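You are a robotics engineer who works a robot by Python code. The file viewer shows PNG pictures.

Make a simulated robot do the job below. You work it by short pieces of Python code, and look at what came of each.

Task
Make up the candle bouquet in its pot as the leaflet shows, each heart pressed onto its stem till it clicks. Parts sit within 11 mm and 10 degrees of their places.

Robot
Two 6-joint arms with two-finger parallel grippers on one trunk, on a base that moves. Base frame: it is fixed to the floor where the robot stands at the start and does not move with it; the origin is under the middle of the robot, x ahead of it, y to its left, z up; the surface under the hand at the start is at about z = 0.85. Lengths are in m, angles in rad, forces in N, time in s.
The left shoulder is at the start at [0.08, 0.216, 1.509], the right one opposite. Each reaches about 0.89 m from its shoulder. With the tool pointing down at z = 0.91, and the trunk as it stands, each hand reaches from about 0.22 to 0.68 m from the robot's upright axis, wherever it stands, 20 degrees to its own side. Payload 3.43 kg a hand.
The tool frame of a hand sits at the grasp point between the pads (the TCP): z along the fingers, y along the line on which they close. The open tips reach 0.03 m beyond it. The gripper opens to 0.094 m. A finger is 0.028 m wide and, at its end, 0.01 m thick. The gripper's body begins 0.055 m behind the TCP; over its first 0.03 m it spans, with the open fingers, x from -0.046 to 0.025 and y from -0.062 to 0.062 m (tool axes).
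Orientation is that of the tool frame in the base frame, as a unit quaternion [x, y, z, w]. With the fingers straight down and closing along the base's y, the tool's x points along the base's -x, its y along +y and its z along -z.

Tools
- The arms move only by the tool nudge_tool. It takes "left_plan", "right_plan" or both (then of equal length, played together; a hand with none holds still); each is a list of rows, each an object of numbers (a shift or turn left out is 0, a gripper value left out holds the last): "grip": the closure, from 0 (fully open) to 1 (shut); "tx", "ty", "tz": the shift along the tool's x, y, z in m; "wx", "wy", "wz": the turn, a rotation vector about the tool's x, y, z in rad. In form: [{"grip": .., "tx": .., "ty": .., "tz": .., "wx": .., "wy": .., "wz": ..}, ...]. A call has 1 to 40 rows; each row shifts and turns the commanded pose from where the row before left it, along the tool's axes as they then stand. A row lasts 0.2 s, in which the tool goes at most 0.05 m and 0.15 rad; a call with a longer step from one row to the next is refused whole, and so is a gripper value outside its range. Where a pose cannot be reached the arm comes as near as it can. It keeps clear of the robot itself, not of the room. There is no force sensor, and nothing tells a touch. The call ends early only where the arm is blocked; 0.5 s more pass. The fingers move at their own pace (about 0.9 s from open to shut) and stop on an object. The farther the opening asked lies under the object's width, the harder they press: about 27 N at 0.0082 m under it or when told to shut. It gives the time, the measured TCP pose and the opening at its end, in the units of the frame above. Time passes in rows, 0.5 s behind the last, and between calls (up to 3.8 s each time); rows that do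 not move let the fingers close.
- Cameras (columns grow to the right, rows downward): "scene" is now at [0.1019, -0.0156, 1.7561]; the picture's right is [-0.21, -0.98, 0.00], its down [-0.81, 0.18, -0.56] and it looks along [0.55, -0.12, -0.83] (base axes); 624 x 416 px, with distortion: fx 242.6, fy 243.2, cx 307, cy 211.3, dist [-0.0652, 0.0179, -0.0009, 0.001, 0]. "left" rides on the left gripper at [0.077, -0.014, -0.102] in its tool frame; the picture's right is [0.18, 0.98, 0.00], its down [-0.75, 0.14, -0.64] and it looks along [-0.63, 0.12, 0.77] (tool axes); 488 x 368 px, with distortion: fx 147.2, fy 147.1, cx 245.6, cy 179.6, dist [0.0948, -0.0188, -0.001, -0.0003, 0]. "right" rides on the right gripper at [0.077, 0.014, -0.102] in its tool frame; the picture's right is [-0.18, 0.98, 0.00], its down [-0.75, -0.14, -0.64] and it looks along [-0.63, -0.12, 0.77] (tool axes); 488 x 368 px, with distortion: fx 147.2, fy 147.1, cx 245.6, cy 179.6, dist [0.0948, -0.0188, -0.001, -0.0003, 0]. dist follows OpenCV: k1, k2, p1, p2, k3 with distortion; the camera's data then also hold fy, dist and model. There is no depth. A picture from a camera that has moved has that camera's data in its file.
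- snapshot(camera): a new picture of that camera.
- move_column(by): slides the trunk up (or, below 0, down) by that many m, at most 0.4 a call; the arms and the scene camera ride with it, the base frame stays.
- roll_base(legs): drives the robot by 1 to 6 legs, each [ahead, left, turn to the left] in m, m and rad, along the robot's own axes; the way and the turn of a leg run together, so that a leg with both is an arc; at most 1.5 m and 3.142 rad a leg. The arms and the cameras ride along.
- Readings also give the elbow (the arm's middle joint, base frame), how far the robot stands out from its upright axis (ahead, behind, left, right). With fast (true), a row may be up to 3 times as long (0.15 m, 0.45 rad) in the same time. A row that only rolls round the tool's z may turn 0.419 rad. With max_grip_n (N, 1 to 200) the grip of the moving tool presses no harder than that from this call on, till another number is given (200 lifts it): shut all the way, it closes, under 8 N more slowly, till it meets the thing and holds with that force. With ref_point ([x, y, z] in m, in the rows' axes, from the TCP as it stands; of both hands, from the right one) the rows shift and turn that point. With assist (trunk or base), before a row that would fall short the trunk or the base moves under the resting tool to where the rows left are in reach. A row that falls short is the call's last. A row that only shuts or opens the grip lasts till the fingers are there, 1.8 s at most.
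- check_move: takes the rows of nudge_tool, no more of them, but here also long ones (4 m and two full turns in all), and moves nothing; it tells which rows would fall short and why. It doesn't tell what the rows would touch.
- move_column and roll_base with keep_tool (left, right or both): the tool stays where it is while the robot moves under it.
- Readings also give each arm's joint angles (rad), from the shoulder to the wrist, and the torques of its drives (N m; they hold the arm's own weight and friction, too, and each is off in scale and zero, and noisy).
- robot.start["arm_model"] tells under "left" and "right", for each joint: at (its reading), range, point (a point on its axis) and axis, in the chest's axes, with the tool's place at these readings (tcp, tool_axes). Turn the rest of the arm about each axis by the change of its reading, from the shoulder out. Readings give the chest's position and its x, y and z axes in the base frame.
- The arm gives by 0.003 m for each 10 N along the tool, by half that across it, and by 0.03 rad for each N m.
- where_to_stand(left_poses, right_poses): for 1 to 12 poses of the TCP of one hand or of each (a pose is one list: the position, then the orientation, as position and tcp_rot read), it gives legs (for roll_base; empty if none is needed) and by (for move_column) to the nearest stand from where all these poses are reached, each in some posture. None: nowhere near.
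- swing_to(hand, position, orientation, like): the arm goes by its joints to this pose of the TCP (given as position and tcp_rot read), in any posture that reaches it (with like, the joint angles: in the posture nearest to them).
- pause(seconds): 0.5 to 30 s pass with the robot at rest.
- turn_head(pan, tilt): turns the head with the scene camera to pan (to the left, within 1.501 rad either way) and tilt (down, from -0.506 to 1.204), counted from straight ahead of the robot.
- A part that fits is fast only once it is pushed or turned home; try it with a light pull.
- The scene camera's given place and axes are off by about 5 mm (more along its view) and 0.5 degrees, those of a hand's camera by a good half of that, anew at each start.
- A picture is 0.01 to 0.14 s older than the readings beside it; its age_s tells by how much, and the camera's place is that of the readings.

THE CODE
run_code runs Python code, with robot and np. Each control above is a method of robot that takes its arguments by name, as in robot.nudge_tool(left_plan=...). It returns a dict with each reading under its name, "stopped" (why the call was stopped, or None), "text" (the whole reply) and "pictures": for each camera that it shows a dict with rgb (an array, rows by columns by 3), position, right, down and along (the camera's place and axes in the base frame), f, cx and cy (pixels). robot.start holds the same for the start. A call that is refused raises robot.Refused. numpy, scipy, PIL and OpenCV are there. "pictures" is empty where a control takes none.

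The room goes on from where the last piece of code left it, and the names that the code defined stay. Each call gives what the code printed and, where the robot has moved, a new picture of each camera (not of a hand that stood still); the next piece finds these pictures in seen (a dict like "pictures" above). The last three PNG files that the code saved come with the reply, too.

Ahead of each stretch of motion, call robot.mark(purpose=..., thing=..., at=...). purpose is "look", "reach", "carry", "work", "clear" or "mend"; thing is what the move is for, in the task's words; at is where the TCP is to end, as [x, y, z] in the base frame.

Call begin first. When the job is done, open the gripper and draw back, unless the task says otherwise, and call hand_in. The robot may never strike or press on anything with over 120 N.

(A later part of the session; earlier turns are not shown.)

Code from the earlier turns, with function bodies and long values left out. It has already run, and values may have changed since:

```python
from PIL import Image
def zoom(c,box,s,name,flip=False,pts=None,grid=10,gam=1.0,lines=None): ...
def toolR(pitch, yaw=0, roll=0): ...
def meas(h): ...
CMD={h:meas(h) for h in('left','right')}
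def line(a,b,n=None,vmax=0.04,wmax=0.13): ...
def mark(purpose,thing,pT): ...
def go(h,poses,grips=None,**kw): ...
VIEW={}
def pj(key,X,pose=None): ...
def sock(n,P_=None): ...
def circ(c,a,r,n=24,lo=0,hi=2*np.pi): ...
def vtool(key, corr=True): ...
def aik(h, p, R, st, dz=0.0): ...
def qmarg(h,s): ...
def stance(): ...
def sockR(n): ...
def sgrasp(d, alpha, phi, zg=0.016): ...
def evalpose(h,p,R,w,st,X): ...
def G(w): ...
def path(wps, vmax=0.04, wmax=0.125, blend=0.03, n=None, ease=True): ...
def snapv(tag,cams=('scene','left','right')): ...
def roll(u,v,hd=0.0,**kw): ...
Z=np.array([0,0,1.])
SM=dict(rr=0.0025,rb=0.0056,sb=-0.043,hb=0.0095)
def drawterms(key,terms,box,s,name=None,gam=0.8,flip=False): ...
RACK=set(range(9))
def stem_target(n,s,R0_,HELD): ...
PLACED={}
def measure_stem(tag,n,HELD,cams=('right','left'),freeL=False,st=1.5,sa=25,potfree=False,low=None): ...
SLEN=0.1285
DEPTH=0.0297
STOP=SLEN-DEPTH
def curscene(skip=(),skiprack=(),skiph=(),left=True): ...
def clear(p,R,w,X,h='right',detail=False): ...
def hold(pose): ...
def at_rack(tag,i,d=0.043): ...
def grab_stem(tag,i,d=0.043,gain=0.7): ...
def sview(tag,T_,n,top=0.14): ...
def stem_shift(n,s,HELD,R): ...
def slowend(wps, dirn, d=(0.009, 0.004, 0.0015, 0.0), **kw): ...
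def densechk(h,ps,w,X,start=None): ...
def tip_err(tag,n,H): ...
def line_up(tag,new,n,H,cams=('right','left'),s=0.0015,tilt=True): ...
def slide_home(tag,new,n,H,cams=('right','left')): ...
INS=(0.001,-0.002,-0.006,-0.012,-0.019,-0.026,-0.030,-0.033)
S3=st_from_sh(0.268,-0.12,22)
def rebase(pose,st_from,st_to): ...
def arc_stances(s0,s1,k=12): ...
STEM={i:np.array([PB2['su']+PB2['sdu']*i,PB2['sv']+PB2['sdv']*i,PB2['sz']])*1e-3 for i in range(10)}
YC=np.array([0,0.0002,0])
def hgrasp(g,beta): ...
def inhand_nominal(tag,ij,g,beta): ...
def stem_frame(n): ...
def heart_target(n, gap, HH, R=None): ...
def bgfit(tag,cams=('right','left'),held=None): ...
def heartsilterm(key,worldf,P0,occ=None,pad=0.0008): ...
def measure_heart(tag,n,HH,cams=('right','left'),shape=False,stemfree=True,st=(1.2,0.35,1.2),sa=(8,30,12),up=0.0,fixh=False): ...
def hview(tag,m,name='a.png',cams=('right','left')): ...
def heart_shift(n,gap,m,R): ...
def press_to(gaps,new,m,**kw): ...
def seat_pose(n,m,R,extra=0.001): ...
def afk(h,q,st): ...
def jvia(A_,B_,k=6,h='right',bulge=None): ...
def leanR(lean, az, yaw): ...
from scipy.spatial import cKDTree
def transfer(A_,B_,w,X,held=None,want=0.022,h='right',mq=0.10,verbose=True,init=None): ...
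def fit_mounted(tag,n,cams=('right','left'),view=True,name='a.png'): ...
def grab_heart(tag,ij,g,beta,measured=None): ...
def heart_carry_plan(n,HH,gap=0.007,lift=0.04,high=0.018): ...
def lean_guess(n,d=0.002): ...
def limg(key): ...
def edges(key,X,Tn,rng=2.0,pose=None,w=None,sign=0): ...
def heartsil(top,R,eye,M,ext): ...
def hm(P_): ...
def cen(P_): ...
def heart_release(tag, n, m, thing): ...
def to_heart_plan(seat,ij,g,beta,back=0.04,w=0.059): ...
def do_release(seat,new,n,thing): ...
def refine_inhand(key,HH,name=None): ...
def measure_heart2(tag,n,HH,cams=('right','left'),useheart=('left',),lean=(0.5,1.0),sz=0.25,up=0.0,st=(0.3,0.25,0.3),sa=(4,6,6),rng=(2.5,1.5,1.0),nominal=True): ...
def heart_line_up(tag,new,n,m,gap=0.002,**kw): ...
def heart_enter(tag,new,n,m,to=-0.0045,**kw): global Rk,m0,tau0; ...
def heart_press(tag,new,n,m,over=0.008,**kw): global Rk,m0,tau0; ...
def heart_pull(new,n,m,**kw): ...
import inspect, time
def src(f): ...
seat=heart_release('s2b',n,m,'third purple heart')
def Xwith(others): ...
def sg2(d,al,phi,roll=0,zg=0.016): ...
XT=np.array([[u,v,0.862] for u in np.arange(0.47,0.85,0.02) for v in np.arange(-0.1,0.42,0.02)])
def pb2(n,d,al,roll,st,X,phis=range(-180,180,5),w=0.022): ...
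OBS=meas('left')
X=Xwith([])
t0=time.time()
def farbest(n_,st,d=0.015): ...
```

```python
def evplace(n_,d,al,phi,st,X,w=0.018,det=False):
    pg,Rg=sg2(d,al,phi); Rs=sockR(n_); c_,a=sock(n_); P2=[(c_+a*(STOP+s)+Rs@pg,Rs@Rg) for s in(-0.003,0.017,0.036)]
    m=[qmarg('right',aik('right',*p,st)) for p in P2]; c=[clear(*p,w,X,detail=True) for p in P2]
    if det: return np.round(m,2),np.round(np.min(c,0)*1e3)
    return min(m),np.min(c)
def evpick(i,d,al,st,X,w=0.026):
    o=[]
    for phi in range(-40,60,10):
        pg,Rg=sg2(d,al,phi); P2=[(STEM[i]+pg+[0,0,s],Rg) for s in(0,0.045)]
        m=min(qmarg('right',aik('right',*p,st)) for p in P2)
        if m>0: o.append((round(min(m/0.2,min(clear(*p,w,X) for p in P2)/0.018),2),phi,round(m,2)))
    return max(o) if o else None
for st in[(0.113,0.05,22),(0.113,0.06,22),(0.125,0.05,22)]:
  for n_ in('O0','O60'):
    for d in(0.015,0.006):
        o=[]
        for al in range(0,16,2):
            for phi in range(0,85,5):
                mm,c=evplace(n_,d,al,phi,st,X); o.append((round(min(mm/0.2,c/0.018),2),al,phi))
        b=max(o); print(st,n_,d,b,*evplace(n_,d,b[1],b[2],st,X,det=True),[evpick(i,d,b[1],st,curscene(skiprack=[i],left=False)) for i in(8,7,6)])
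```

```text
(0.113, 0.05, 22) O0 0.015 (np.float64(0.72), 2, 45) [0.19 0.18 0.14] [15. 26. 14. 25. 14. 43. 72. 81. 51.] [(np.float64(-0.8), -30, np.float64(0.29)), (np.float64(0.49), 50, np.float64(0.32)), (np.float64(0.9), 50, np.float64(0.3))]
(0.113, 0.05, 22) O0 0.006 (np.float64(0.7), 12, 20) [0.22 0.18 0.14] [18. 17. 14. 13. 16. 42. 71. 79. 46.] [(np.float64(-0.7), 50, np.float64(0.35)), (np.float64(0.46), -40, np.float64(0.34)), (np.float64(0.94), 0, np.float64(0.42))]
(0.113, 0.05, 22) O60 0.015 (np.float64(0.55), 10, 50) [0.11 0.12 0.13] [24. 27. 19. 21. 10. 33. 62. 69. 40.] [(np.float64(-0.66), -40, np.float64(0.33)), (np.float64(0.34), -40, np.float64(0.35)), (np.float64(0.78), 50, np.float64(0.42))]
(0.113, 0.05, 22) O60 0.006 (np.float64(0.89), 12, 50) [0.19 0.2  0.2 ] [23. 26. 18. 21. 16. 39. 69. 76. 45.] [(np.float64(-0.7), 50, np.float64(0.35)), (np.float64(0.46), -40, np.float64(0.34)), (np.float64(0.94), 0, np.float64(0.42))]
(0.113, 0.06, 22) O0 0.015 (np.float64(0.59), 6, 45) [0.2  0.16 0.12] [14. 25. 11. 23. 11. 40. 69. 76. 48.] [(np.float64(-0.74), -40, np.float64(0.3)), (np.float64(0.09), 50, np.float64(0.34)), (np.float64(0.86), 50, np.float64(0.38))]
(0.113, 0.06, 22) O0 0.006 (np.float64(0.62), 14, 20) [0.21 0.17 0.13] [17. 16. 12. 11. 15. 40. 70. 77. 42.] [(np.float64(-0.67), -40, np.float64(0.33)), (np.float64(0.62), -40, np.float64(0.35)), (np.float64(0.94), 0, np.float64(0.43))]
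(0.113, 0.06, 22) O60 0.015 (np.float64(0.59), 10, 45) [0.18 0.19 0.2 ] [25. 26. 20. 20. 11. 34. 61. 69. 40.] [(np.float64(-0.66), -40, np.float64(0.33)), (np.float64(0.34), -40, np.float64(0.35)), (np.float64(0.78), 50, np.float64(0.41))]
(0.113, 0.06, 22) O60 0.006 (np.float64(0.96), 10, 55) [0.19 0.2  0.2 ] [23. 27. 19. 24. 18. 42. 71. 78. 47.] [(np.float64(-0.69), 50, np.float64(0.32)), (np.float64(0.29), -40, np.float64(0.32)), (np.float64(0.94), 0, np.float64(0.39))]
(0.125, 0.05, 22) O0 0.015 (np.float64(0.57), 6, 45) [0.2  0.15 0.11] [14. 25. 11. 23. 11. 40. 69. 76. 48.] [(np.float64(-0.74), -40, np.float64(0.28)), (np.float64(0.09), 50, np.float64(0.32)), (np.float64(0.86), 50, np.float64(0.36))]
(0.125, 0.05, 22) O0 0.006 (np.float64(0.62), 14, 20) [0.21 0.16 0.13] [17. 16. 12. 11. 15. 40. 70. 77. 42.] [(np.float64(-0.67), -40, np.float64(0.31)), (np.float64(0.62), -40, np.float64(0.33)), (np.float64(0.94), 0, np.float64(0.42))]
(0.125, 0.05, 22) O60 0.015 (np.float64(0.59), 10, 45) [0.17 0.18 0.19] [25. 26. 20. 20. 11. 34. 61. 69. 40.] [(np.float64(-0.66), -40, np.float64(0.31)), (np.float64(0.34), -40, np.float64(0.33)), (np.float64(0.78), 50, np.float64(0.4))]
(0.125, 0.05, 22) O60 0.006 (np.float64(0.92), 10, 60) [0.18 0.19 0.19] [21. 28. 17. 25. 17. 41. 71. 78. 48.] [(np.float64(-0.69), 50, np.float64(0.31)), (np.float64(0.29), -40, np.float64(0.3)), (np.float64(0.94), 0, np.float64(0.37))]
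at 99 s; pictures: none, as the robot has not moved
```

```python
def evpick(i,d,al,st,X,w=0.026,phis=range(-60,81,10)):
    o=[]
    for phi in phis:
        pg,Rg=sg2(d,al,phi); P2=[(STEM[i]+pg+[0,0,s],Rg) for s in(0,0.02,0.045)]
        m=min(qmarg('right',aik('right',*p,st)) for p in P2)
        if m>0:
            c=min(clear(*p,w,X) for p in P2); o.append((float(round(min(m/0.2,c/0.018),2)),phi,float(round(m,2)),round(c*1e3)))
    return max(o) if o else None
S3=(0.113,0.053,22)
for i in sorted(RACK):
    X=curscene(skiprack=[i],left=False)
    print(i,[evpick(i,d,al,S3,X) for d,al in[(0.008,4),(0.008,11),(0.043,30),(0.043,40)]])
print(SM)
c=VIEW['u2.right']; print([k for k in VIEW if k.startswith('g')])
```

```text
3 [None, (0.47, 30, 0.09, 10), (0.54, 20, 0.34, 10), (0.53, 20, 0.45, 10)]
4 [(0.38, 30, 0.08, 12), (1.06, 60, 0.24, 19), (0.76, 0, 0.41, 14), (0.7, 10, 0.58, 13)]
5 [(1.14, 60, 0.23, 21), (1.38, 80, 0.31, 25), (0.76, 0, 0.61, 14), (0.76, 0, 0.68, 14)]
6 [(1.32, 70, 0.34, 24), (1.24, 70, 0.38, 22), (0.76, 0, 0.77, 14), (0.76, 0, 0.85, 14)]
7 [(0.97, 70, 0.3, 17), (1.09, -60, 0.31, 20), (0.47, -20, 0.68, 8), (0.63, -10, 0.89, 11)]
8 [(-0.57, 80, 0.27, -10), (-0.59, 70, 0.31, -11), (0.2, -30, 0.63, 4), (0.59, -10, 0.91, 11)]
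{'rr': np.float64(0.0026563949927490955), 'rb': np.float64(0.0056594964007796456), 'sb': np.float64(-0.042815597615816985), 'hb': np.float64(0.008543131685940605)}
['g0.scene', 'g0.left', 'g0.right', 'g1.right', 'g1.left', 'g1c.right', 'g2.right', 'g2c.right']
at 99 s; pictures: none, as the robot has not moved
```

```python
def bestplace(n_,d,als,phis,st,X,w=0.024):
    o=[]
    for al in als:
        b=(-9,)
        for phi in phis:
            pg,Rg=sg2(d,al,phi); Rs=sockR(n_); c_,a=sock(n_); P2=[(c_+a*(STOP+s)+Rs@pg,Rs@Rg) for s in(-0.003,0.017,0.037)]
            m=min(qmarg('right',aik('right',*p,st)) for p in P2)
            if m<0.05: continue
            c=min(evalpose('right',*p,w,st,X)[1] for p in P2); b=max(b,(float(round(min(m/0.2,c/0.018),2)),phi,float(round(m,2)),round(c*1e3)))
        o.append((al,b))
    return o
done=[]
for n_,i,d,als in[('O300',3,0.043,(25,30,35,40)),('O60',4,0.008,(8,10,12)),('O0',5,0.008,(2,4,8,12)),('O120',6,0.043,(30,35,40)),('O180',7,0.043,(30,35,40,45)),('O240',8,0.043,(30,40,45,50))]:
    keep=set(RACK); RACK-=set(range(3,i+1)); X=Xwith(done); RACK|=keep
    print(n_,i,'place',bestplace(n_,d,als,range(-40,111,5),S3,X,w=0.024 if d>0.02 else 0.018))
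    print('     pick',[(al,evpick(i,d,al,S3,X,w=0.026 if d>0.02 else 0.02,phis=range(-60,81,5))) for al in als]); done.append(n_)
A_=(seat[0]-seat[1][:,2]*0.045,seat[1])
print([round(qmarg('right',aik('right',*A_,s_)),2) for s_ in arc_stances(stance(),S3,7)],[round(qmarg('left',aik('left',*OBS,s_)),2) for s_ in arc_stances(stance(),S3,7)])
```

```text
O300 3 place [(25, (1.45, 100, 0.29, 26)), (30, (1.45, 100, 0.33, 26)), (35, (1.44, 100, 0.37, 26)), (40, (1.45, 100, 0.4, 26))]
     pick [(25, (0.69, 10, 0.2, 12)), (30, (0.62, 15, 0.31, 11)), (35, (0.62, 15, 0.37, 11)), (40, (0.53, 20, 0.45, 10))]
O60 4 place [(8, (0.32, 55, 0.06, 18)), (10, (0.69, 55, 0.14, 16)), (12, (0.79, 50, 0.21, 14))]
     pick [(8, (0.94, 15, 0.2, 17)), (10, (1.08, 60, 0.22, 20)), (12, (1.15, 65, 0.25, 21))]
O0 5 place [(2, (0.6, 55, 0.12, 11)), (4, (0.59, 50, 0.12, 12)), (8, (0.63, 40, 0.13, 12)), (12, (0.68, 20, 0.14, 12))]
     pick [(2, (0.95, 15, 0.19, 17)), (4, (1.16, 60, 0.23, 21)), (8, (1.36, 75, 0.29, 24)), (12, (1.35, 80, 0.33, 24))]
O120 6 place [(30, (1.16, -15, 0.24, 21)), (35, (1.15, -15, 0.26, 21)), (40, (1.15, -15, 0.27, 21))]
     pick [(30, (0.76, 0, 0.77, 14)), (35, (0.79, -10, 0.73, 14)), (40, (0.81, -10, 0.75, 15))]
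O180 7 place [(30, (1.33, -10, 0.3, 24)), (35, (1.39, -15, 0.28, 25)), (40, (1.39, -15, 0.29, 25)), (45, (1.4, -15, 0.3, 25))]
     pick [(30, (0.85, -60, 0.19, 15)), (35, (0.76, -10, 0.81, 14)), (40, (0.81, -10, 0.89, 15)), (45, (0.82, -5, 0.96, 15))]
O240 8 place [(30, (1.35, 80, 0.51, 24)), (40, (1.33, 80, 0.55, 24)), (45, (1.35, 80, 0.59, 24)), (50, (1.37, 80, 0.63, 25))]
     pick [(30, (0.47, -60, 0.35, 8)), (40, (0.93, -60, 0.24, 17)), (45, (0.82, -55, 0.27, 15)), (50, (0.85, -15, 0.95, 15))]
[np.float64(0.16), np.float64(0.09), np.float64(0.03), np.float64(-0.02), np.float64(-0.06), np.float64(-0.1), np.float64(-0.14)] [np.float64(0.64), np.float64(0.65), np.float64(0.67), np.float64(0.68), np.float64(0.7), np.float64(0.73), np.float64(0.75)]
at 99 s; pictures: none, as the robot has not moved
```

```python
i=3; d=0.043; AL=30
pg,Rg=sgrasp(d,AL,15); GP=(STEM[i]+pg-Rg@YC,Rg)
HOV=(GP[0]+[0,-0.035,0.075],Rg); now=stance()
B_=rebase(HOV,S3,now); X=curscene()
print('B',B_[0],'tips z',(B_[0]+B_[1][:,2]*0.03)[2])
sw=[rebase(B_,now,s_) for s_ in arc_stances(now,S3,10)]
print('sweep',[round(clear(*p,0.026,X)*1e3) for p in sw])
zb_=seat[1][:,2]
ret=[(seat[0]-zb_*x,seat[1]) for x in(0.008,0.022)]
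A_=(seat[0]-zb_*0.045,seat[1])
ps=ret+path([ret[-1]]+transfer(A_,B_,0.059,X),blend=0.012,wmax=0.14)
e=densechk('right',ps,0.059,X,seat)
print(np.array([p[0] for p in ps]).round(3))
```

```text
B [0.7935 0.0777 1.036 ] tips z 1.0100605304075647
sweep [13, 16, 13, 13, 14, 15, 13, 13, 16, 13]
transfer cost 0.35 worst 0.00 ends [0.157 0.024] [0.775 0.013]
right 21 rows; clr [ 7  7  9 21 22 22 28 37 44 52 62 64 65 64 58 50 41 35 28 17 13] 
  marg [0.18 0.2  0.16 0.17 0.19 0.22 0.24 0.27 0.3  0.34 0.37 0.4  0.44 0.48 0.52 0.56 0.6  0.64 0.68 0.72 0.76]
[[0.645 0.255 1.136]
 [0.649 0.252 1.149]
 [0.656 0.248 1.167]
 [0.669 0.24  1.161]
 [0.68  0.232 1.152]
 [0.691 0.224 1.144]
 [0.701 0.216 1.136]
 [0.711 0.208 1.128]
 [0.721 0.2   1.12 ]
 [0.73  0.192 1.112]
 [0.738 0.183 1.105]
 [0.746 0.175 1.097]
 [0.754 0.166 1.09 ]
 [0.761 0.156 1.083]
 [0.768 0.146 1.076]
 [0.774 0.136 1.069]
 [0.779 0.124 1.062]
 [0.784 0.112 1.055]
 [0.789 0.099 1.048]
 [0.792 0.085 1.04 ]
 [0.793 0.078 1.036]]
at 99 s; pictures: none, as the robot has not moved
```

```python
HOV=(GP[0]+[0,-0.035,0.080],Rg); B_=rebase(HOV,S3,now)
ps=ret+path([ret[-1]]+transfer(A_,B_,0.059,X),blend=0.012,wmax=0.14)
e=densechk('right',ps,0.059,X,seat)
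assert e[3:,1].min()>0.012 and e[:,0].min()>0.1
mark('clear','third purple heart',B_[0])
go('right',ps,[None]*8+[G(0.026)]+[None]*(len(ps)-9))
mark('reach','fourth stem',HOV[0])
roll(*S3,keep_tool='left')
snapv('g3'); T_=at_rack('g3',3)
bgfit('g3',('left',)); print(vtool('g3.left')[0],OBS[0])
```

```text
transfer cost 0.34 worst 0.00 ends [0.157 0.024] [0.76  0.018]
right 21 rows; clr [ 7  7  9 21 22 22 28 37 44 53 62 61 62 59 55 45 38 34 27 21 18] 
  marg [0.18 0.2  0.16 0.17 0.19 0.21 0.24 0.27 0.3  0.33 0.36 0.4  0.43 0.47 0.51 0.54 0.58 0.63 0.67 0.71 0.75]
right meas [0.7952 0.0751 1.0424] err mm [ 1.6973 -2.611   1.3587] rot err deg [-0.1709 -0.0598 -0.1077] w 0.0259 q [-0.195, 0.459, 0.0, 1.286, -0.169, -1.248, 0.332] chest z 1.5084
t 107.4 stance [ 0.1145  0.053  22.0538] [0.5295 0.5229 1.0736] [0.798  0.1903 1.0412] [0.715, 0.386, 0.469, 0.313]
g3.right vc [-1.4169 -1.5345  0.4685 -0.2149  0.2655  2.1569] n 378 med 0.28
tool [0.7975 0.1904 1.0409] grip point in tool [34.4045 37.0166 88.231 ] axis [-0.5014 -0.0029 -0.8652]
g3.left [ 0.9652  0.6625 -0.0458  0.8122  0.6763 -0.0872]
[0.5291 0.5218 1.0744] [0.53   0.5193 1.0736]
at 107 s; pictures: scene, right
```

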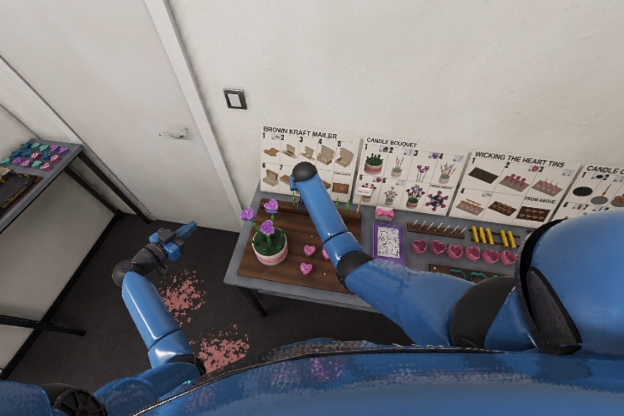

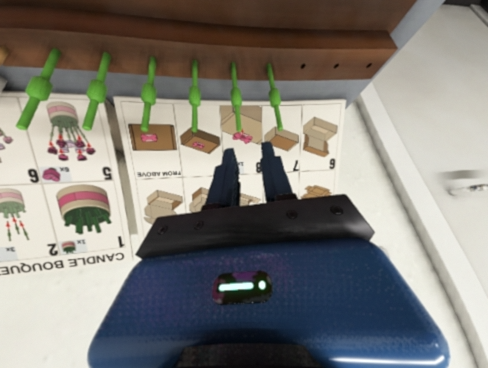

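```python
CMD['right']=vtool('g3.right'); X=curscene(skiprack=[3])
ps=slowend([CMD['right'],(GP[0]+[0,-0.002,0.062],Rg),GP],Z,d=(0.009,0.003,0.0),blend=0.012,vmax=0.03)
e=densechk('right',ps,0.026,X,CMD['right']); e2=densechk('right',ps,0.026,curscene(),CMD['right'])
assert e[:,1].min()>0.008 and e2[:,1].min()>0.003
mark('reach','fourth stem',GP[0]); go('right',ps); snapv('h3',('right',)); T_=at_rack('h3',3)
drawterms('h3.right',T_,(170,50,310,200),6,'a.png',flip=True)
```

```text
right 7 rows; clr [12  7 12 12 12 12 11] 
  marg [0.77 0.66 0.51 0.43 0.37 0.34 0.32]
right 7 rows; clr [12  4  8  8  8  8  8] 
  marg [0.77 0.66 0.51 0.43 0.37 0.34 0.32]
Traceback (most recent call last):
  File "code114", line 4, in <module>
    assert e[:,1].min()>0.008 and e2[:,1].min()>0.003
           ^^^^^^^^^^^^^^^^^^^^^^^^^^^^^^^^^^^^^^^^^^
AssertionError
at 107 s; pictures: none, as the robot has not moved
```

```python
ps=[(GP[0]+np.array(o),Rg) for o in([0,-0.028,0.079],[0,-0.012,0.076],[0,-0.002,0.069],[0,0,0.056],[0,0,0.036],[0,0,0.019],[0,0,0.009],[0,0,0.003],[0,0,0])]
e=densechk('right',ps,0.026,X,CMD['right']); e2=densechk('right',ps,0.026,curscene(),CMD['right'])
assert e[:,1].min()>0.008 and e2[:,1].min()>0.003
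mark('reach','fourth stem',GP[0]); go('right',ps); snapv('h3',('right',)); T_=at_rack('h3',3)
drawterms('h3.right',T_,(170,50,310,200),6,'a.png',flip=True)
```

```text
right 9 rows; clr [17 15 14 16 13 12 12 12 11] 
  marg [0.76 0.77 0.7  0.63 0.52 0.43 0.37 0.34 0.32]
right 9 rows; clr [17 15 12 10 10  8  8  8  8] 
  marg [0.76 0.77 0.7  0.63 0.52 0.43 0.37 0.34 0.32]
right meas [0.7959 0.2275 0.961 ] err mm [ 1.6164 -0.0686 -0.0413] rot err deg [-0.0807 -0.1746 -0.1318] w 0.0259 q [-0.258, 0.557, 0.0, 0.871, -0.236, -0.948, 0.473] chest z 1.5088
h3.right vc [ 0.555  -0.3469  0.4327  1.1303 -2.3311  1.9101] n 266 med 0.22
tool [0.7946 0.2276 0.9603] grip point in tool [-0.0674  0.0425 15.2157] axis [-0.5012 -0.0017 -0.8653]
at 110 s; pictures: scene, right, a.png
```

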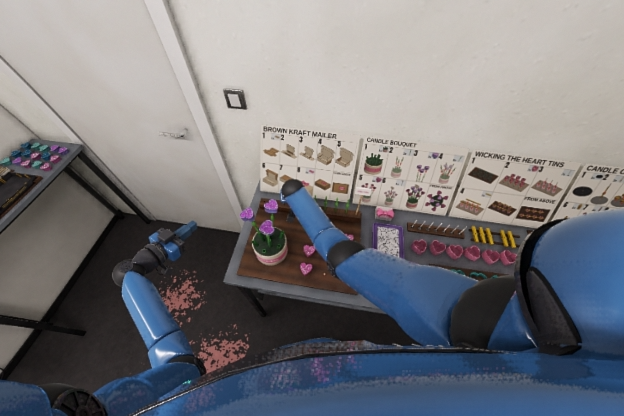

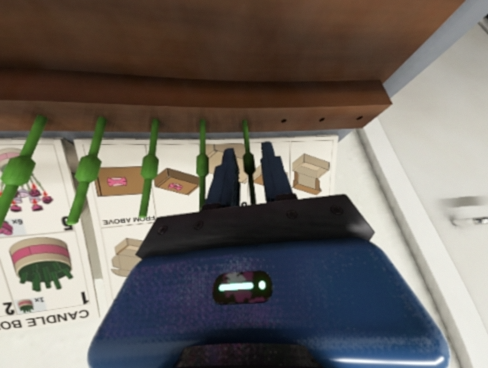

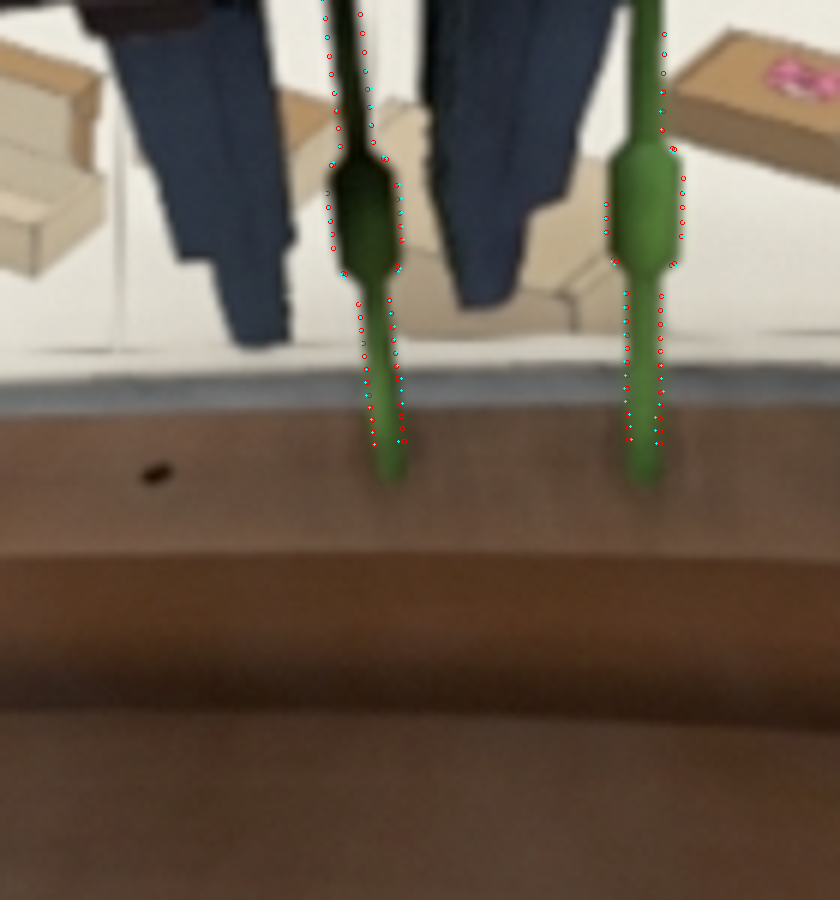

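```python
HELD=grab_stem('h3',3,0.043,gain=0.9)
def heldpts(H): return H['t']-H['a']*np.linspace(0,H['L'],22)[:,None]
def stem_carry(n,HELD,R0_,s=0.006,lift=0.052,high=0.016,w=0.011,want=0.022):
    tgt=stem_target(n,s,R0_,HELD); p0,R0c=CMD['right']; c,a=sock(n); X=curscene(); hp=heldpts(HELD)
    ps=[(p0+[0,0,z],R0c) for z in(0.006,0.018,0.033)]
    A_=(p0+[0,0,lift],R0c); B_=(tgt[0]+a*high,tgt[1])
    ps+=path([ps[-1]]+transfer(A_,B_,w,X,held=hp,want=want)+[(tgt[0]+a*0.010,tgt[1])],blend=0.010,vmax=0.035,wmax=0.14)+[(tgt[0]+a*x,tgt[1]) for x in(0.005,0.002,0.0005,0.0)]
    e=densechk('right',ps,w,X,CMD['right']); pp=[CMD['right']]+ps
    dense=[q for a_,b_ in zip(pp[:-1],pp[1:]) for q in line(a_,b_,n=3)]; kd=cKDTree(X)
    sc=np.array([kd.query(p+hp@R.T)[0].min()-0.003 for p,R in dense]).reshape(-1,3).min(1); print('  stem',np.round(sc*1e3).astype(int))
    print('  tip',np.array([p+R@hp[-1] for p,R in ps[2::3]]).round(3).tolist())
    return ps,(e[:,1].min()>0.007 and e[:,0].min()>0.03 and sc[:-5].min()>0.007)
n='O300'; X=curscene()
for phi in range(30,111,10): print(phi,np.round(evplace(n,0.043,30,phi,stance(),X,w=0.024),3))
```

```text
right meas [0.7954 0.2263 0.9603] err mm [ 0.7962 -1.4282 -0.0184] rot err deg [-0.0089 -0.0754  0.0435] w 0.0107 q [-0.257, 0.557, 0.0, 0.869, -0.234, -0.948, 0.471] chest z 1.5088
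h3c.right vc [ 0.9841 -1.2116  1.7335  1.2778 -3.6155  3.2353] n 225 med 0.20
held [ 0.3616  1.6114 14.1112] [-0.5004 -0.0016 -0.8658]
30 [0.585 0.002]
40 [0.598 0.01 ]
50 [0.59  0.014]
60 [0.562 0.015]
70 [0.517 0.019]
80 [0.461 0.022]
90 [0.398 0.024]
100 [0.332 0.026]
110 [0.265 0.023]
at 111 s; pictures: scene, right
```

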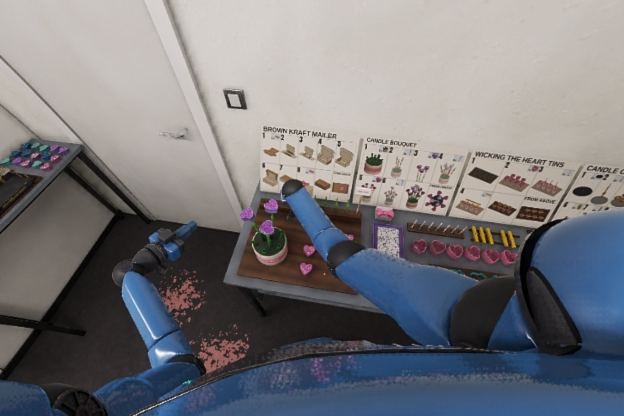

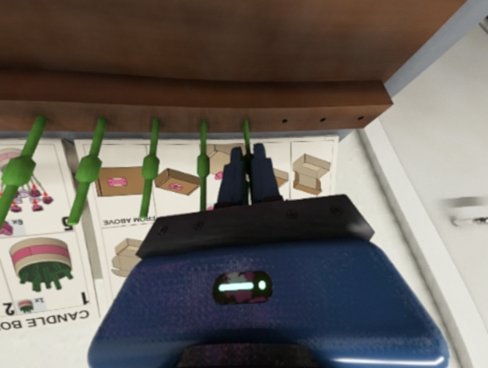

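```python
ps,ok=stem_carry(n,HELD,sockR(n)@toolR(30,80)); print(ok)
```

```text
transfer cost 0.19 worst 0.00 ends [0.58  0.023] [0.426 0.023]
right 18 rows; clr [17 18 18 19 22 22 27 31 27 27 31 32 25 25 27 26 25 25] 
  marg [0.31 0.35 0.43 0.51 0.62 0.76 0.71 0.66 0.61 0.57 0.52 0.48 0.44 0.44 0.45 0.46 0.46 0.47]
  stem [35 35 35 35 35 41 49 61 65 55 46 29 18 14 10  7  6  5]
  tip [[0.802, 0.228, 0.895], [0.765, 0.229, 0.928], [0.715, 0.231, 0.959], [0.659, 0.231, 0.987], [0.626, 0.232, 0.986], [0.626, 0.233, 0.981]]
True
at 111 s; pictures: none, as the robot has not moved
```

```python
tips=np.array([p+R@heldpts(HELD)[-1] for p,R in ps]); print(tips[:6].round(4))
assert all(np.linalg.norm(t[:2]-tips[0][:2])<0.001 for t in tips if t[2]<0.904) and tips[3][2]>0.904 and np.linalg.norm(tips[3][:2]-tips[0][:2])<0.003
mark('carry','fourth stem',stem_target(n,-DEPTH,ps[-1][1],HELD)[0]); go('right',ps)
snapv('i3',('right','left')); H,T_,_=measure_stem('i3',n,HELD); sview('i3',T_,n)
```

```text
[[0.8024 0.2283 0.8677]
 [0.8024 0.2283 0.8797]
 [0.8024 0.2283 0.8947]
 [0.8019 0.2283 0.9109]
 [0.7827 0.228  0.9194]
 [0.7649 0.2288 0.928 ]]
right meas [0.6389 0.2004 1.0757] err mm [-0.1524 -1.5542  2.5669] rot err deg [ 0.1483 -0.1589  0.1155] w 0.0107 q [-0.049, 0.185, 0.0, 1.7, 0.712, -1.546, -0.826] chest z 1.5088
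i3 tip above mouth 8.7 lateral [-2.3048  3.2572  1.2151] tilt deg [ 0.2642 -0.5696 -0.1911] L 128.5 dk [-1.2219  0.1317  0.4526] dw [-0.3812 -0.3181  0.2205]
   i3.right vc [ 1.3804 -0.0072  0.5126 -2.1194 -2.4312  1.2989] med 0.3 stem n [24]
   i3.left vc [ 0.2254  0.9782  0.3013 -0.2469 -0.881   0.2946] med 0.31 stem n [32]
at 115 s; pictures: scene, right, a.png
```

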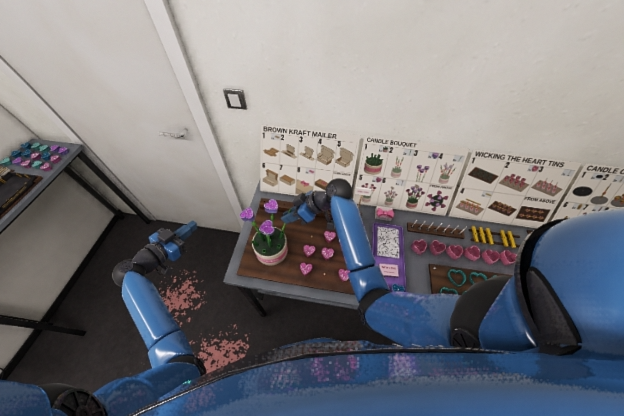

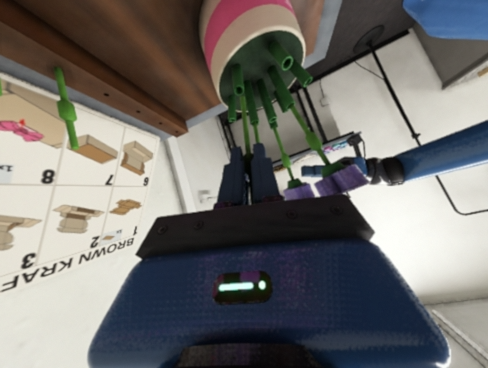

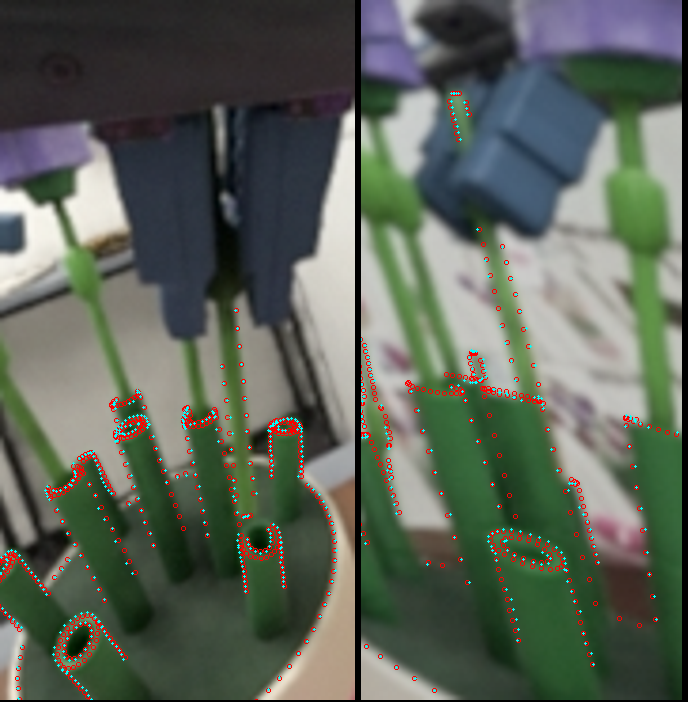

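```python
H,T_=line_up('i3','k3',n,H); sview('k3',T_,n); print(tip_err('k3',n,H))
```

```text
right meas [0.6392 0.1977 1.0677] err mm [ 1.072  -4.2564 -0.6795] rot err deg [0.0796 0.202  0.7115] w 0.0107 q [-0.044, 0.185, 0.0, 1.681, 0.709, -1.543, -0.846] chest z 1.5088
k3 tip above mouth 2.0 lateral [-0.2822 -1.6055 -0.3809] tilt deg [-0.0573  0.3567  0.1031] L 128.5 dk [-0.4497  0.152   0.45  ] dw [ 0.3154  0.385  -0.1834]
   k3.right vc [ 0.5356 -0.6065  1.1471 -1.9384 -4.1112  1.081 ] med 0.28 stem n [26]
   k3.left vc [ 0.5449  0.9134  0.321   0.2243 -0.9738 -0.2043] med 0.31 stem n [35]
(np.float64(0.002019603320461214), array([-0.0003, -0.0016, -0.0004]))
at 116 s; pictures: scene, right, a.png
```

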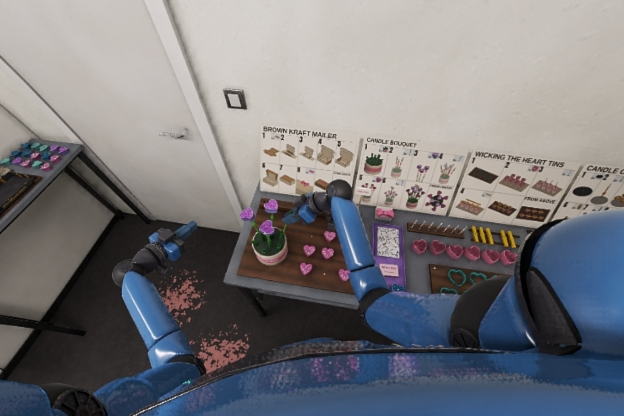

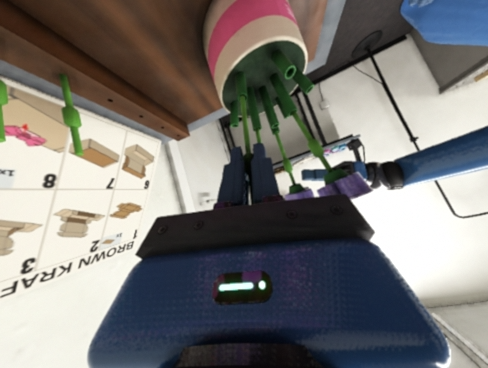

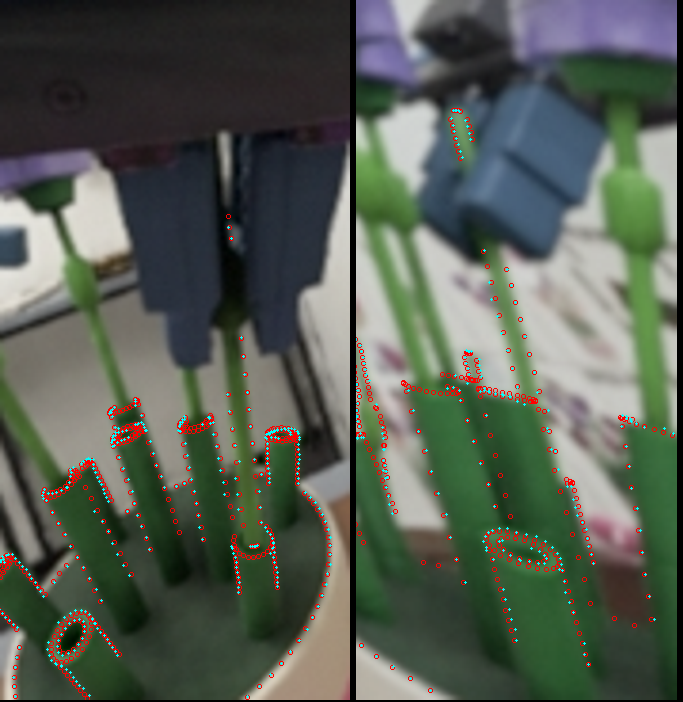

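```python
def tipview(tags,n,H,cam='right',name='b.png',m=13):
    c,a=sock(n); ims=[]
    for tag in tags:
        k=tag+'.'+cam; p,R=vtool(tag+'.right'); tip=p+R@(H['t']-H['a']*H['L'])
        u,v=pj(k,c[None]+a*0.003)[0]; b=(int(u-m),int(v-m),int(u+m),int(v+m))
        for L in (None,[pj(k,circ(c,a,0.004,24)[0]),pj(k,circ(c,a,0.006,24)[0]),pj(k,circ(tip,R@H['a'],0.0026,16)[0])]):
            ims.append(np.pad(np.array(zoom(VIEW[k]['rgb'],b,390//(2*m),name,flip=True,gam=0.6,grid=0,lines=L)),((0,0),(0,5),(0,0))))
    Image.fromarray(np.hstack(ims)).save(name)
tipview(['i3','k3'],n,H)
print(HELD,H, HELD['t']-HELD['a']*SLEN, H['t']-H['a']*SLEN)
print(tip_err('i3',n,H),tip_err('k3',n,HELD))
```

```text
{'t': array([-0.0212,  0.0002, -0.0231]), 'a': array([-0.5004,  0.    , -0.8658]), 'L': 0.1285} {'t': array([-0.0229,  0.0004, -0.0222]), 'a': array([-0.5014, -0.0013, -0.8652]), 'L': np.float64(0.12850023286061873)} [0.0431 0.0002 0.0881] [0.0416 0.0006 0.089 ]
(np.float64(0.008545256465292451), array([-0.0019,  0.0032,  0.0012])) (np.float64(0.0019752914812826046), array([-0.0002, -0.0034, -0.0009]))
at 116 s; pictures: b.png
```

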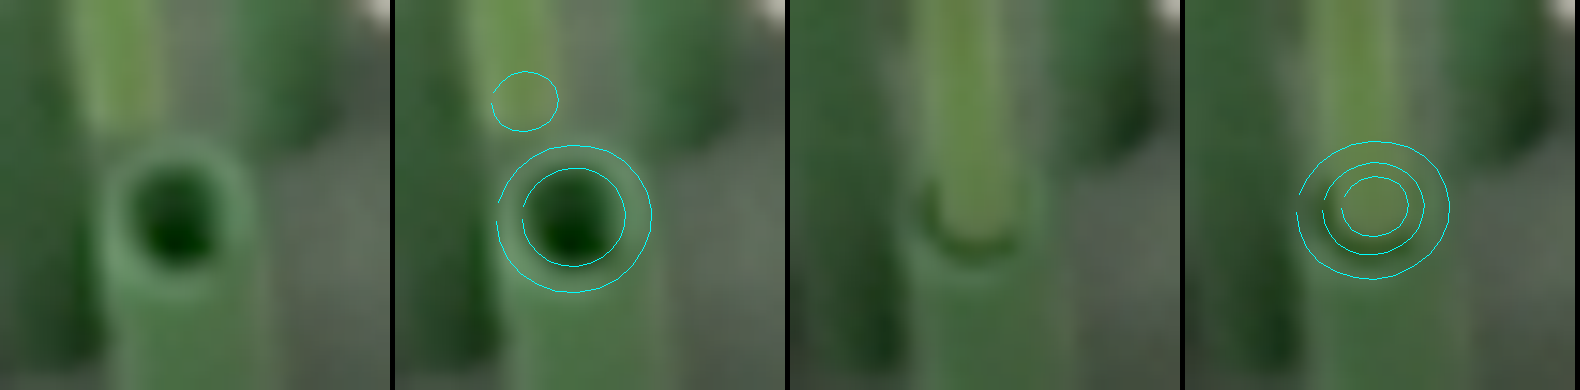

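```python
mark('work','fourth stem',stem_shift(n,-DEPTH,H,CMD['right'][1])[0])
H2,T_=slide_home('k3','t3',n,H); sview('t3',T_,n)
```

```text
right meas [0.6346 0.2065 1.0391] err mm [ 1.3796 -3.9915  3.5921] rot err deg [ 0.2234 -0.0943  0.1253] w 0.0107 q [-0.07, 0.176, 0.0, 1.593, 0.709, -1.452, -0.894] chest z 1.5092
F [ -1.4379   1.492  -11.2897]
t3 tip above mouth -28.6 lateral [-0.2922 -0.6758 -0.1337] tilt deg [-0.0779  0.5688  0.1623] L 128.5 dk [ 0.1899  0.0187 -0.4629] dw [ 0.0261  0.4791 -0.0159]
   t3.right vc [ 2.1958 -0.459   1.0403 -1.1998 -1.1941  1.7055] med 0.3 stem n [18]
   t3.left vc [ 0.4299  0.1875  0.3691  0.687  -0.9099 -1.4042] med 0.32 stem n [31]
at 118 s; pictures: scene, right, a.png
```

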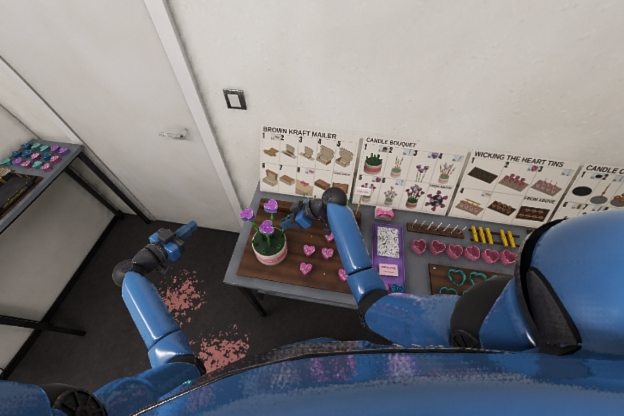

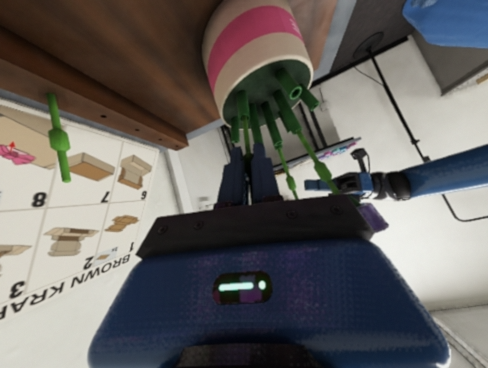

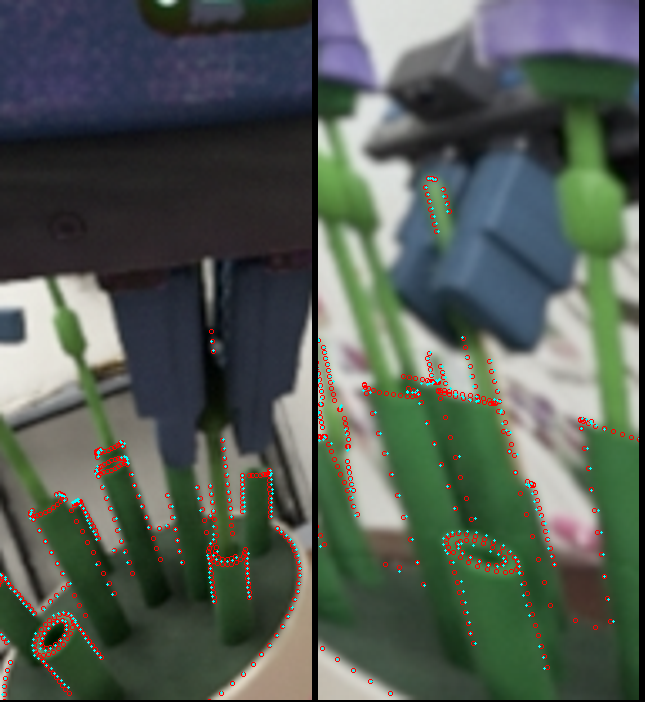

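```python
def to_stem_plan(tag,n,GP,i,w0=0.026,w1=0.026,back=0.045,up=0.062,dirn=None):
    c,a=sock(n); PLACED[n]=(c+a*STOP,a); P0_=vtool(tag+'.right'); CMD['right']=P0_; X=curscene()
    dr=-P0_[1][:,2] if dirn is None else dirn
    ps=[(P0_[0]+a*0.0015,P0_[1])]; gr=[G(w0)]
    ps+=[(P0_[0]+a*0.002+dr*x,P0_[1]) for x in(0.006,0.018)]
    A_=(P0_[0]+a*0.002+dr*back,P0_[1]); B_=(GP[0]+[0,0,up],GP[1])
    ps+=path([ps[-1]]+transfer(A_,B_,w1,X)+[(GP[0]+[0,0,up-0.012],GP[1])],blend=0.010,wmax=0.14)
    ps+=[(GP[0]+[0,0,z],GP[1]) for z in(0.036,0.019,0.009,0.003,0.0) if z<up-0.016]
    e=densechk('right',ps,w1,X,P0_); gr+=[None]*(len(ps)-1)
    if w1!=w0: gr[8]=G(w1)
    print('  tcp',np.array([p for p,R in ps[2::3]]).round(3).tolist())
    return ps,gr,(e[1:,1].min()>0.003 and e[5:-6,1].min()>0.010 and e[:,0].min()>0.03)
i=4; d=0.008; AL=12
X=curscene(skiprack=[4])
for phi in(20,35,50,65): print(phi,evpick(4,d,AL,stance(),X,w=0.022,phis=[phi]))
pg,Rg=sgrasp(d,AL,50); GP=(STEM[i]+pg-Rg@YC,Rg)
ps,gr,ok=to_stem_plan('t3',n,GP,i,w1=0.022,up=0.042); print(ok)
```

```text
20 (0.81, 20, 0.31, 15)
35 (0.64, 35, 0.31, 12)
50 (0.83, 50, 0.28, 15)
65 (1.15, 65, 0.23, 21)
transfer cost 0.15 worst 0.01 ends [0.427 0.009] [0.473 0.021]
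right 15 rows; clr [ 5  5  5  6  7 32 58 43 26 22 11  8  8  8  8] 
  marg [0.55 0.54 0.5  0.45 0.4  0.38 0.38 0.39 0.43 0.49 0.42 0.37 0.33 0.3  0.28]
  tcp [[0.635, 0.196, 1.054], [0.674, 0.138, 1.037], [0.772, 0.174, 1.044], [0.8, 0.183, 1.017], [0.8, 0.183, 0.998]]
True
at 118 s; pictures: none, as the robot has not moved
```

```python
c,a=sock(n); CMD['right']=stem_shift(n,INS[-1],H,vtool('k3.right')[1])
def to_stem_plan(n,GP,i,w0=0.026,w1=0.026,back=0.045,up=0.062,dirn=None):
    c,a=sock(n); PLACED[n]=(c+a*STOP,a); P0_=CMD['right']; X=curscene()
    dr=-P0_[1][:,2] if dirn is None else dirn
    ps=[hold(P0_)]; gr=[G(w0)]
    ps+=[(P0_[0]+a*0.003+dr*x,P0_[1]) for x in(0.006,0.018)]
    A_=(P0_[0]+a*0.003+dr*back,P0_[1]); B_=(GP[0]+[0,0,up],GP[1])
    ps+=path([ps[-1]]+transfer(A_,B_,w1,X)+[(GP[0]+[0,0,up-0.012],GP[1])],blend=0.010,wmax=0.14)
    ps+=[(GP[0]+[0,0,z],GP[1]) for z in(0.036,0.019,0.009,0.003,0.0) if z<up-0.016]
    e=densechk('right',ps,w1,X,P0_); gr+=[None]*(len(ps)-1)
    if w1!=w0: gr[7]=G(w1)
    print('  tcp',np.array([p for p,R in ps[2::3]]).round(3).tolist())
    return ps,gr,(e[1:,1].min()>0.003 and e[6:-6,1].min()>0.010 and e[:,0].min()>0.03)
ps,gr,ok=to_stem_plan(n,GP,i,w1=0.022,up=0.042); assert ok
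mark('clear','fourth stem',ps[3][0]); 
mark('reach','fifth stem',GP[0]); go('right',ps,gr); snapv('h4',('right','left')); T_=at_rack('h4',i,d)
drawterms('h4.right',T_,(170,50,310,200),6,'a.png',flip=True)
```

```text
transfer cost 0.15 worst 0.01 ends [0.433 0.009] [0.473 0.021]
right 16 rows; clr [ 5  5  5  5  7 27 49 55 33 26 21 11  8  8  8  8] 
  marg [0.57 0.54 0.51 0.46 0.4  0.38 0.38 0.39 0.44 0.48 0.51 0.42 0.37 0.33 0.3  0.28]
  tcp [[0.634, 0.197, 1.051], [0.662, 0.141, 1.041], [0.754, 0.161, 1.04], [0.8, 0.183, 1.028], [0.8, 0.183, 1.001]]
right meas [0.7994 0.1791 0.9968] err mm [-0.7577 -3.559  -1.0352] rot err deg [-0.0369  0.1234 -0.0224] w 0.0226 q [-0.103, 0.665, 0.0, 0.867, 0.08, -1.34, -0.394] chest z 1.5082
h4.right vc [-0.5644 -0.0333  1.7009  0.5922 -2.6424 -0.1599] n 242 med 0.26
tool [0.799  0.1819 0.996 ] grip point in tool [-1.7457 -0.387  14.5292] axis [-0.2053  0.0017 -0.9787]
at 122 s; pictures: scene, right, a.png
```

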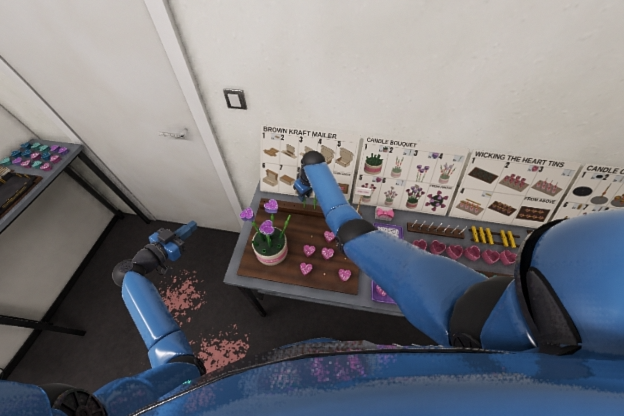

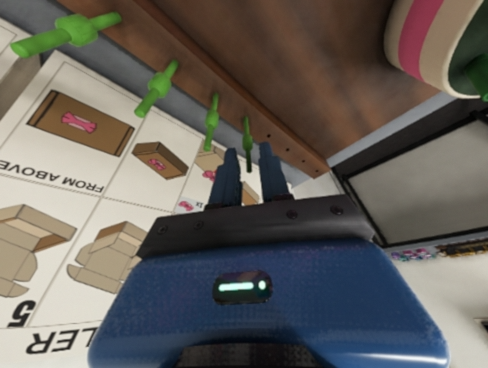

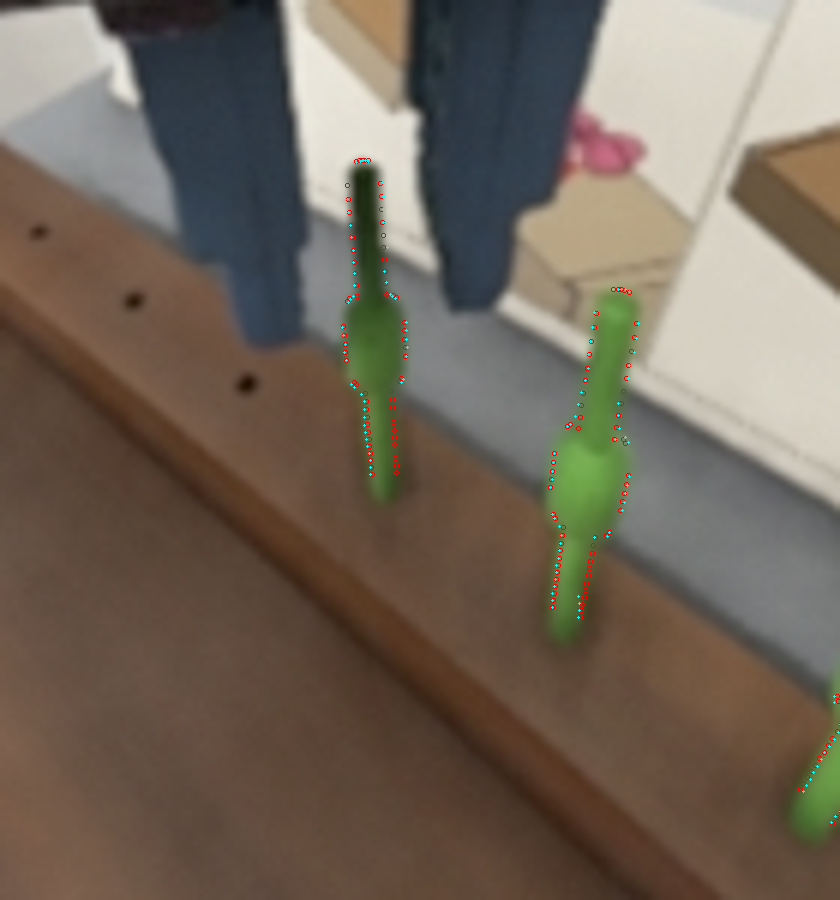

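```python
HELD=grab_stem('h4',4,d,gain=0.9)
n='O60'; X=curscene()
for phi in range(35,75,5):
    R0_=sockR(n)@toolR(AL,phi); P2=[stem_target(n,s,R0_,HELD) for s in(-0.033,-0.01,0.006,0.022)]
    print(phi,[round(qmarg('right',aik('right',*p,stance())),2) for p in P2],[round(clear(*p,0.018,X)*1e3) for p in P2])
zoom(VIEW['h4c.right']['rgb'],(200,90,300,200),8,'a.png',flip=True,gam=0.7,grid=0)
```

```text
right meas [0.8003 0.1795 0.9953] err mm [ 1.0871 -2.1968 -0.7459] rot err deg [-0.0745 -0.1196  0.0826] w 0.0044 q [-0.101, 0.667, 0.0, 0.864, 0.08, -1.339, -0.396] chest z 1.5082
h4c.right vc [ 0.5994 -1.3797  0.6731  1.9377 -0.2879  1.2066] n 185 med 0.20
held [-2.4804  0.3264 13.8048] [-0.2044  0.0017 -0.9789]
35 [np.float64(0.19), np.float64(0.2), np.float64(0.2), np.float64(0.2)] [11, 20, 23, 26]
40 [np.float64(0.2), np.float64(0.21), np.float64(0.21), np.float64(0.21)] [11, 21, 24, 27]
45 [np.float64(0.21), np.float64(0.22), np.float64(0.22), np.float64(0.21)] [11, 21, 25, 28]
50 [np.float64(0.21), np.float64(0.22), np.float64(0.23), np.float64(0.21)] [11, 20, 24, 27]
55 [np.float64(0.21), np.float64(0.23), np.float64(0.23), np.float64(0.21)] [11, 19, 22, 26]
60 [np.float64(0.21), np.float64(0.22), np.float64(0.23), np.float64(0.21)] [11, 17, 20, 24]
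65 [np.float64(0.21), np.float64(0.22), np.float64(0.22), np.float64(0.21)] [11, 15, 19, 23]
70 [np.float64(0.2), np.float64(0.21), np.float64(0.21), np.float64(0.21)] [10, 14, 17, 22]
at 123 s; pictures: scene, right, a.png
```

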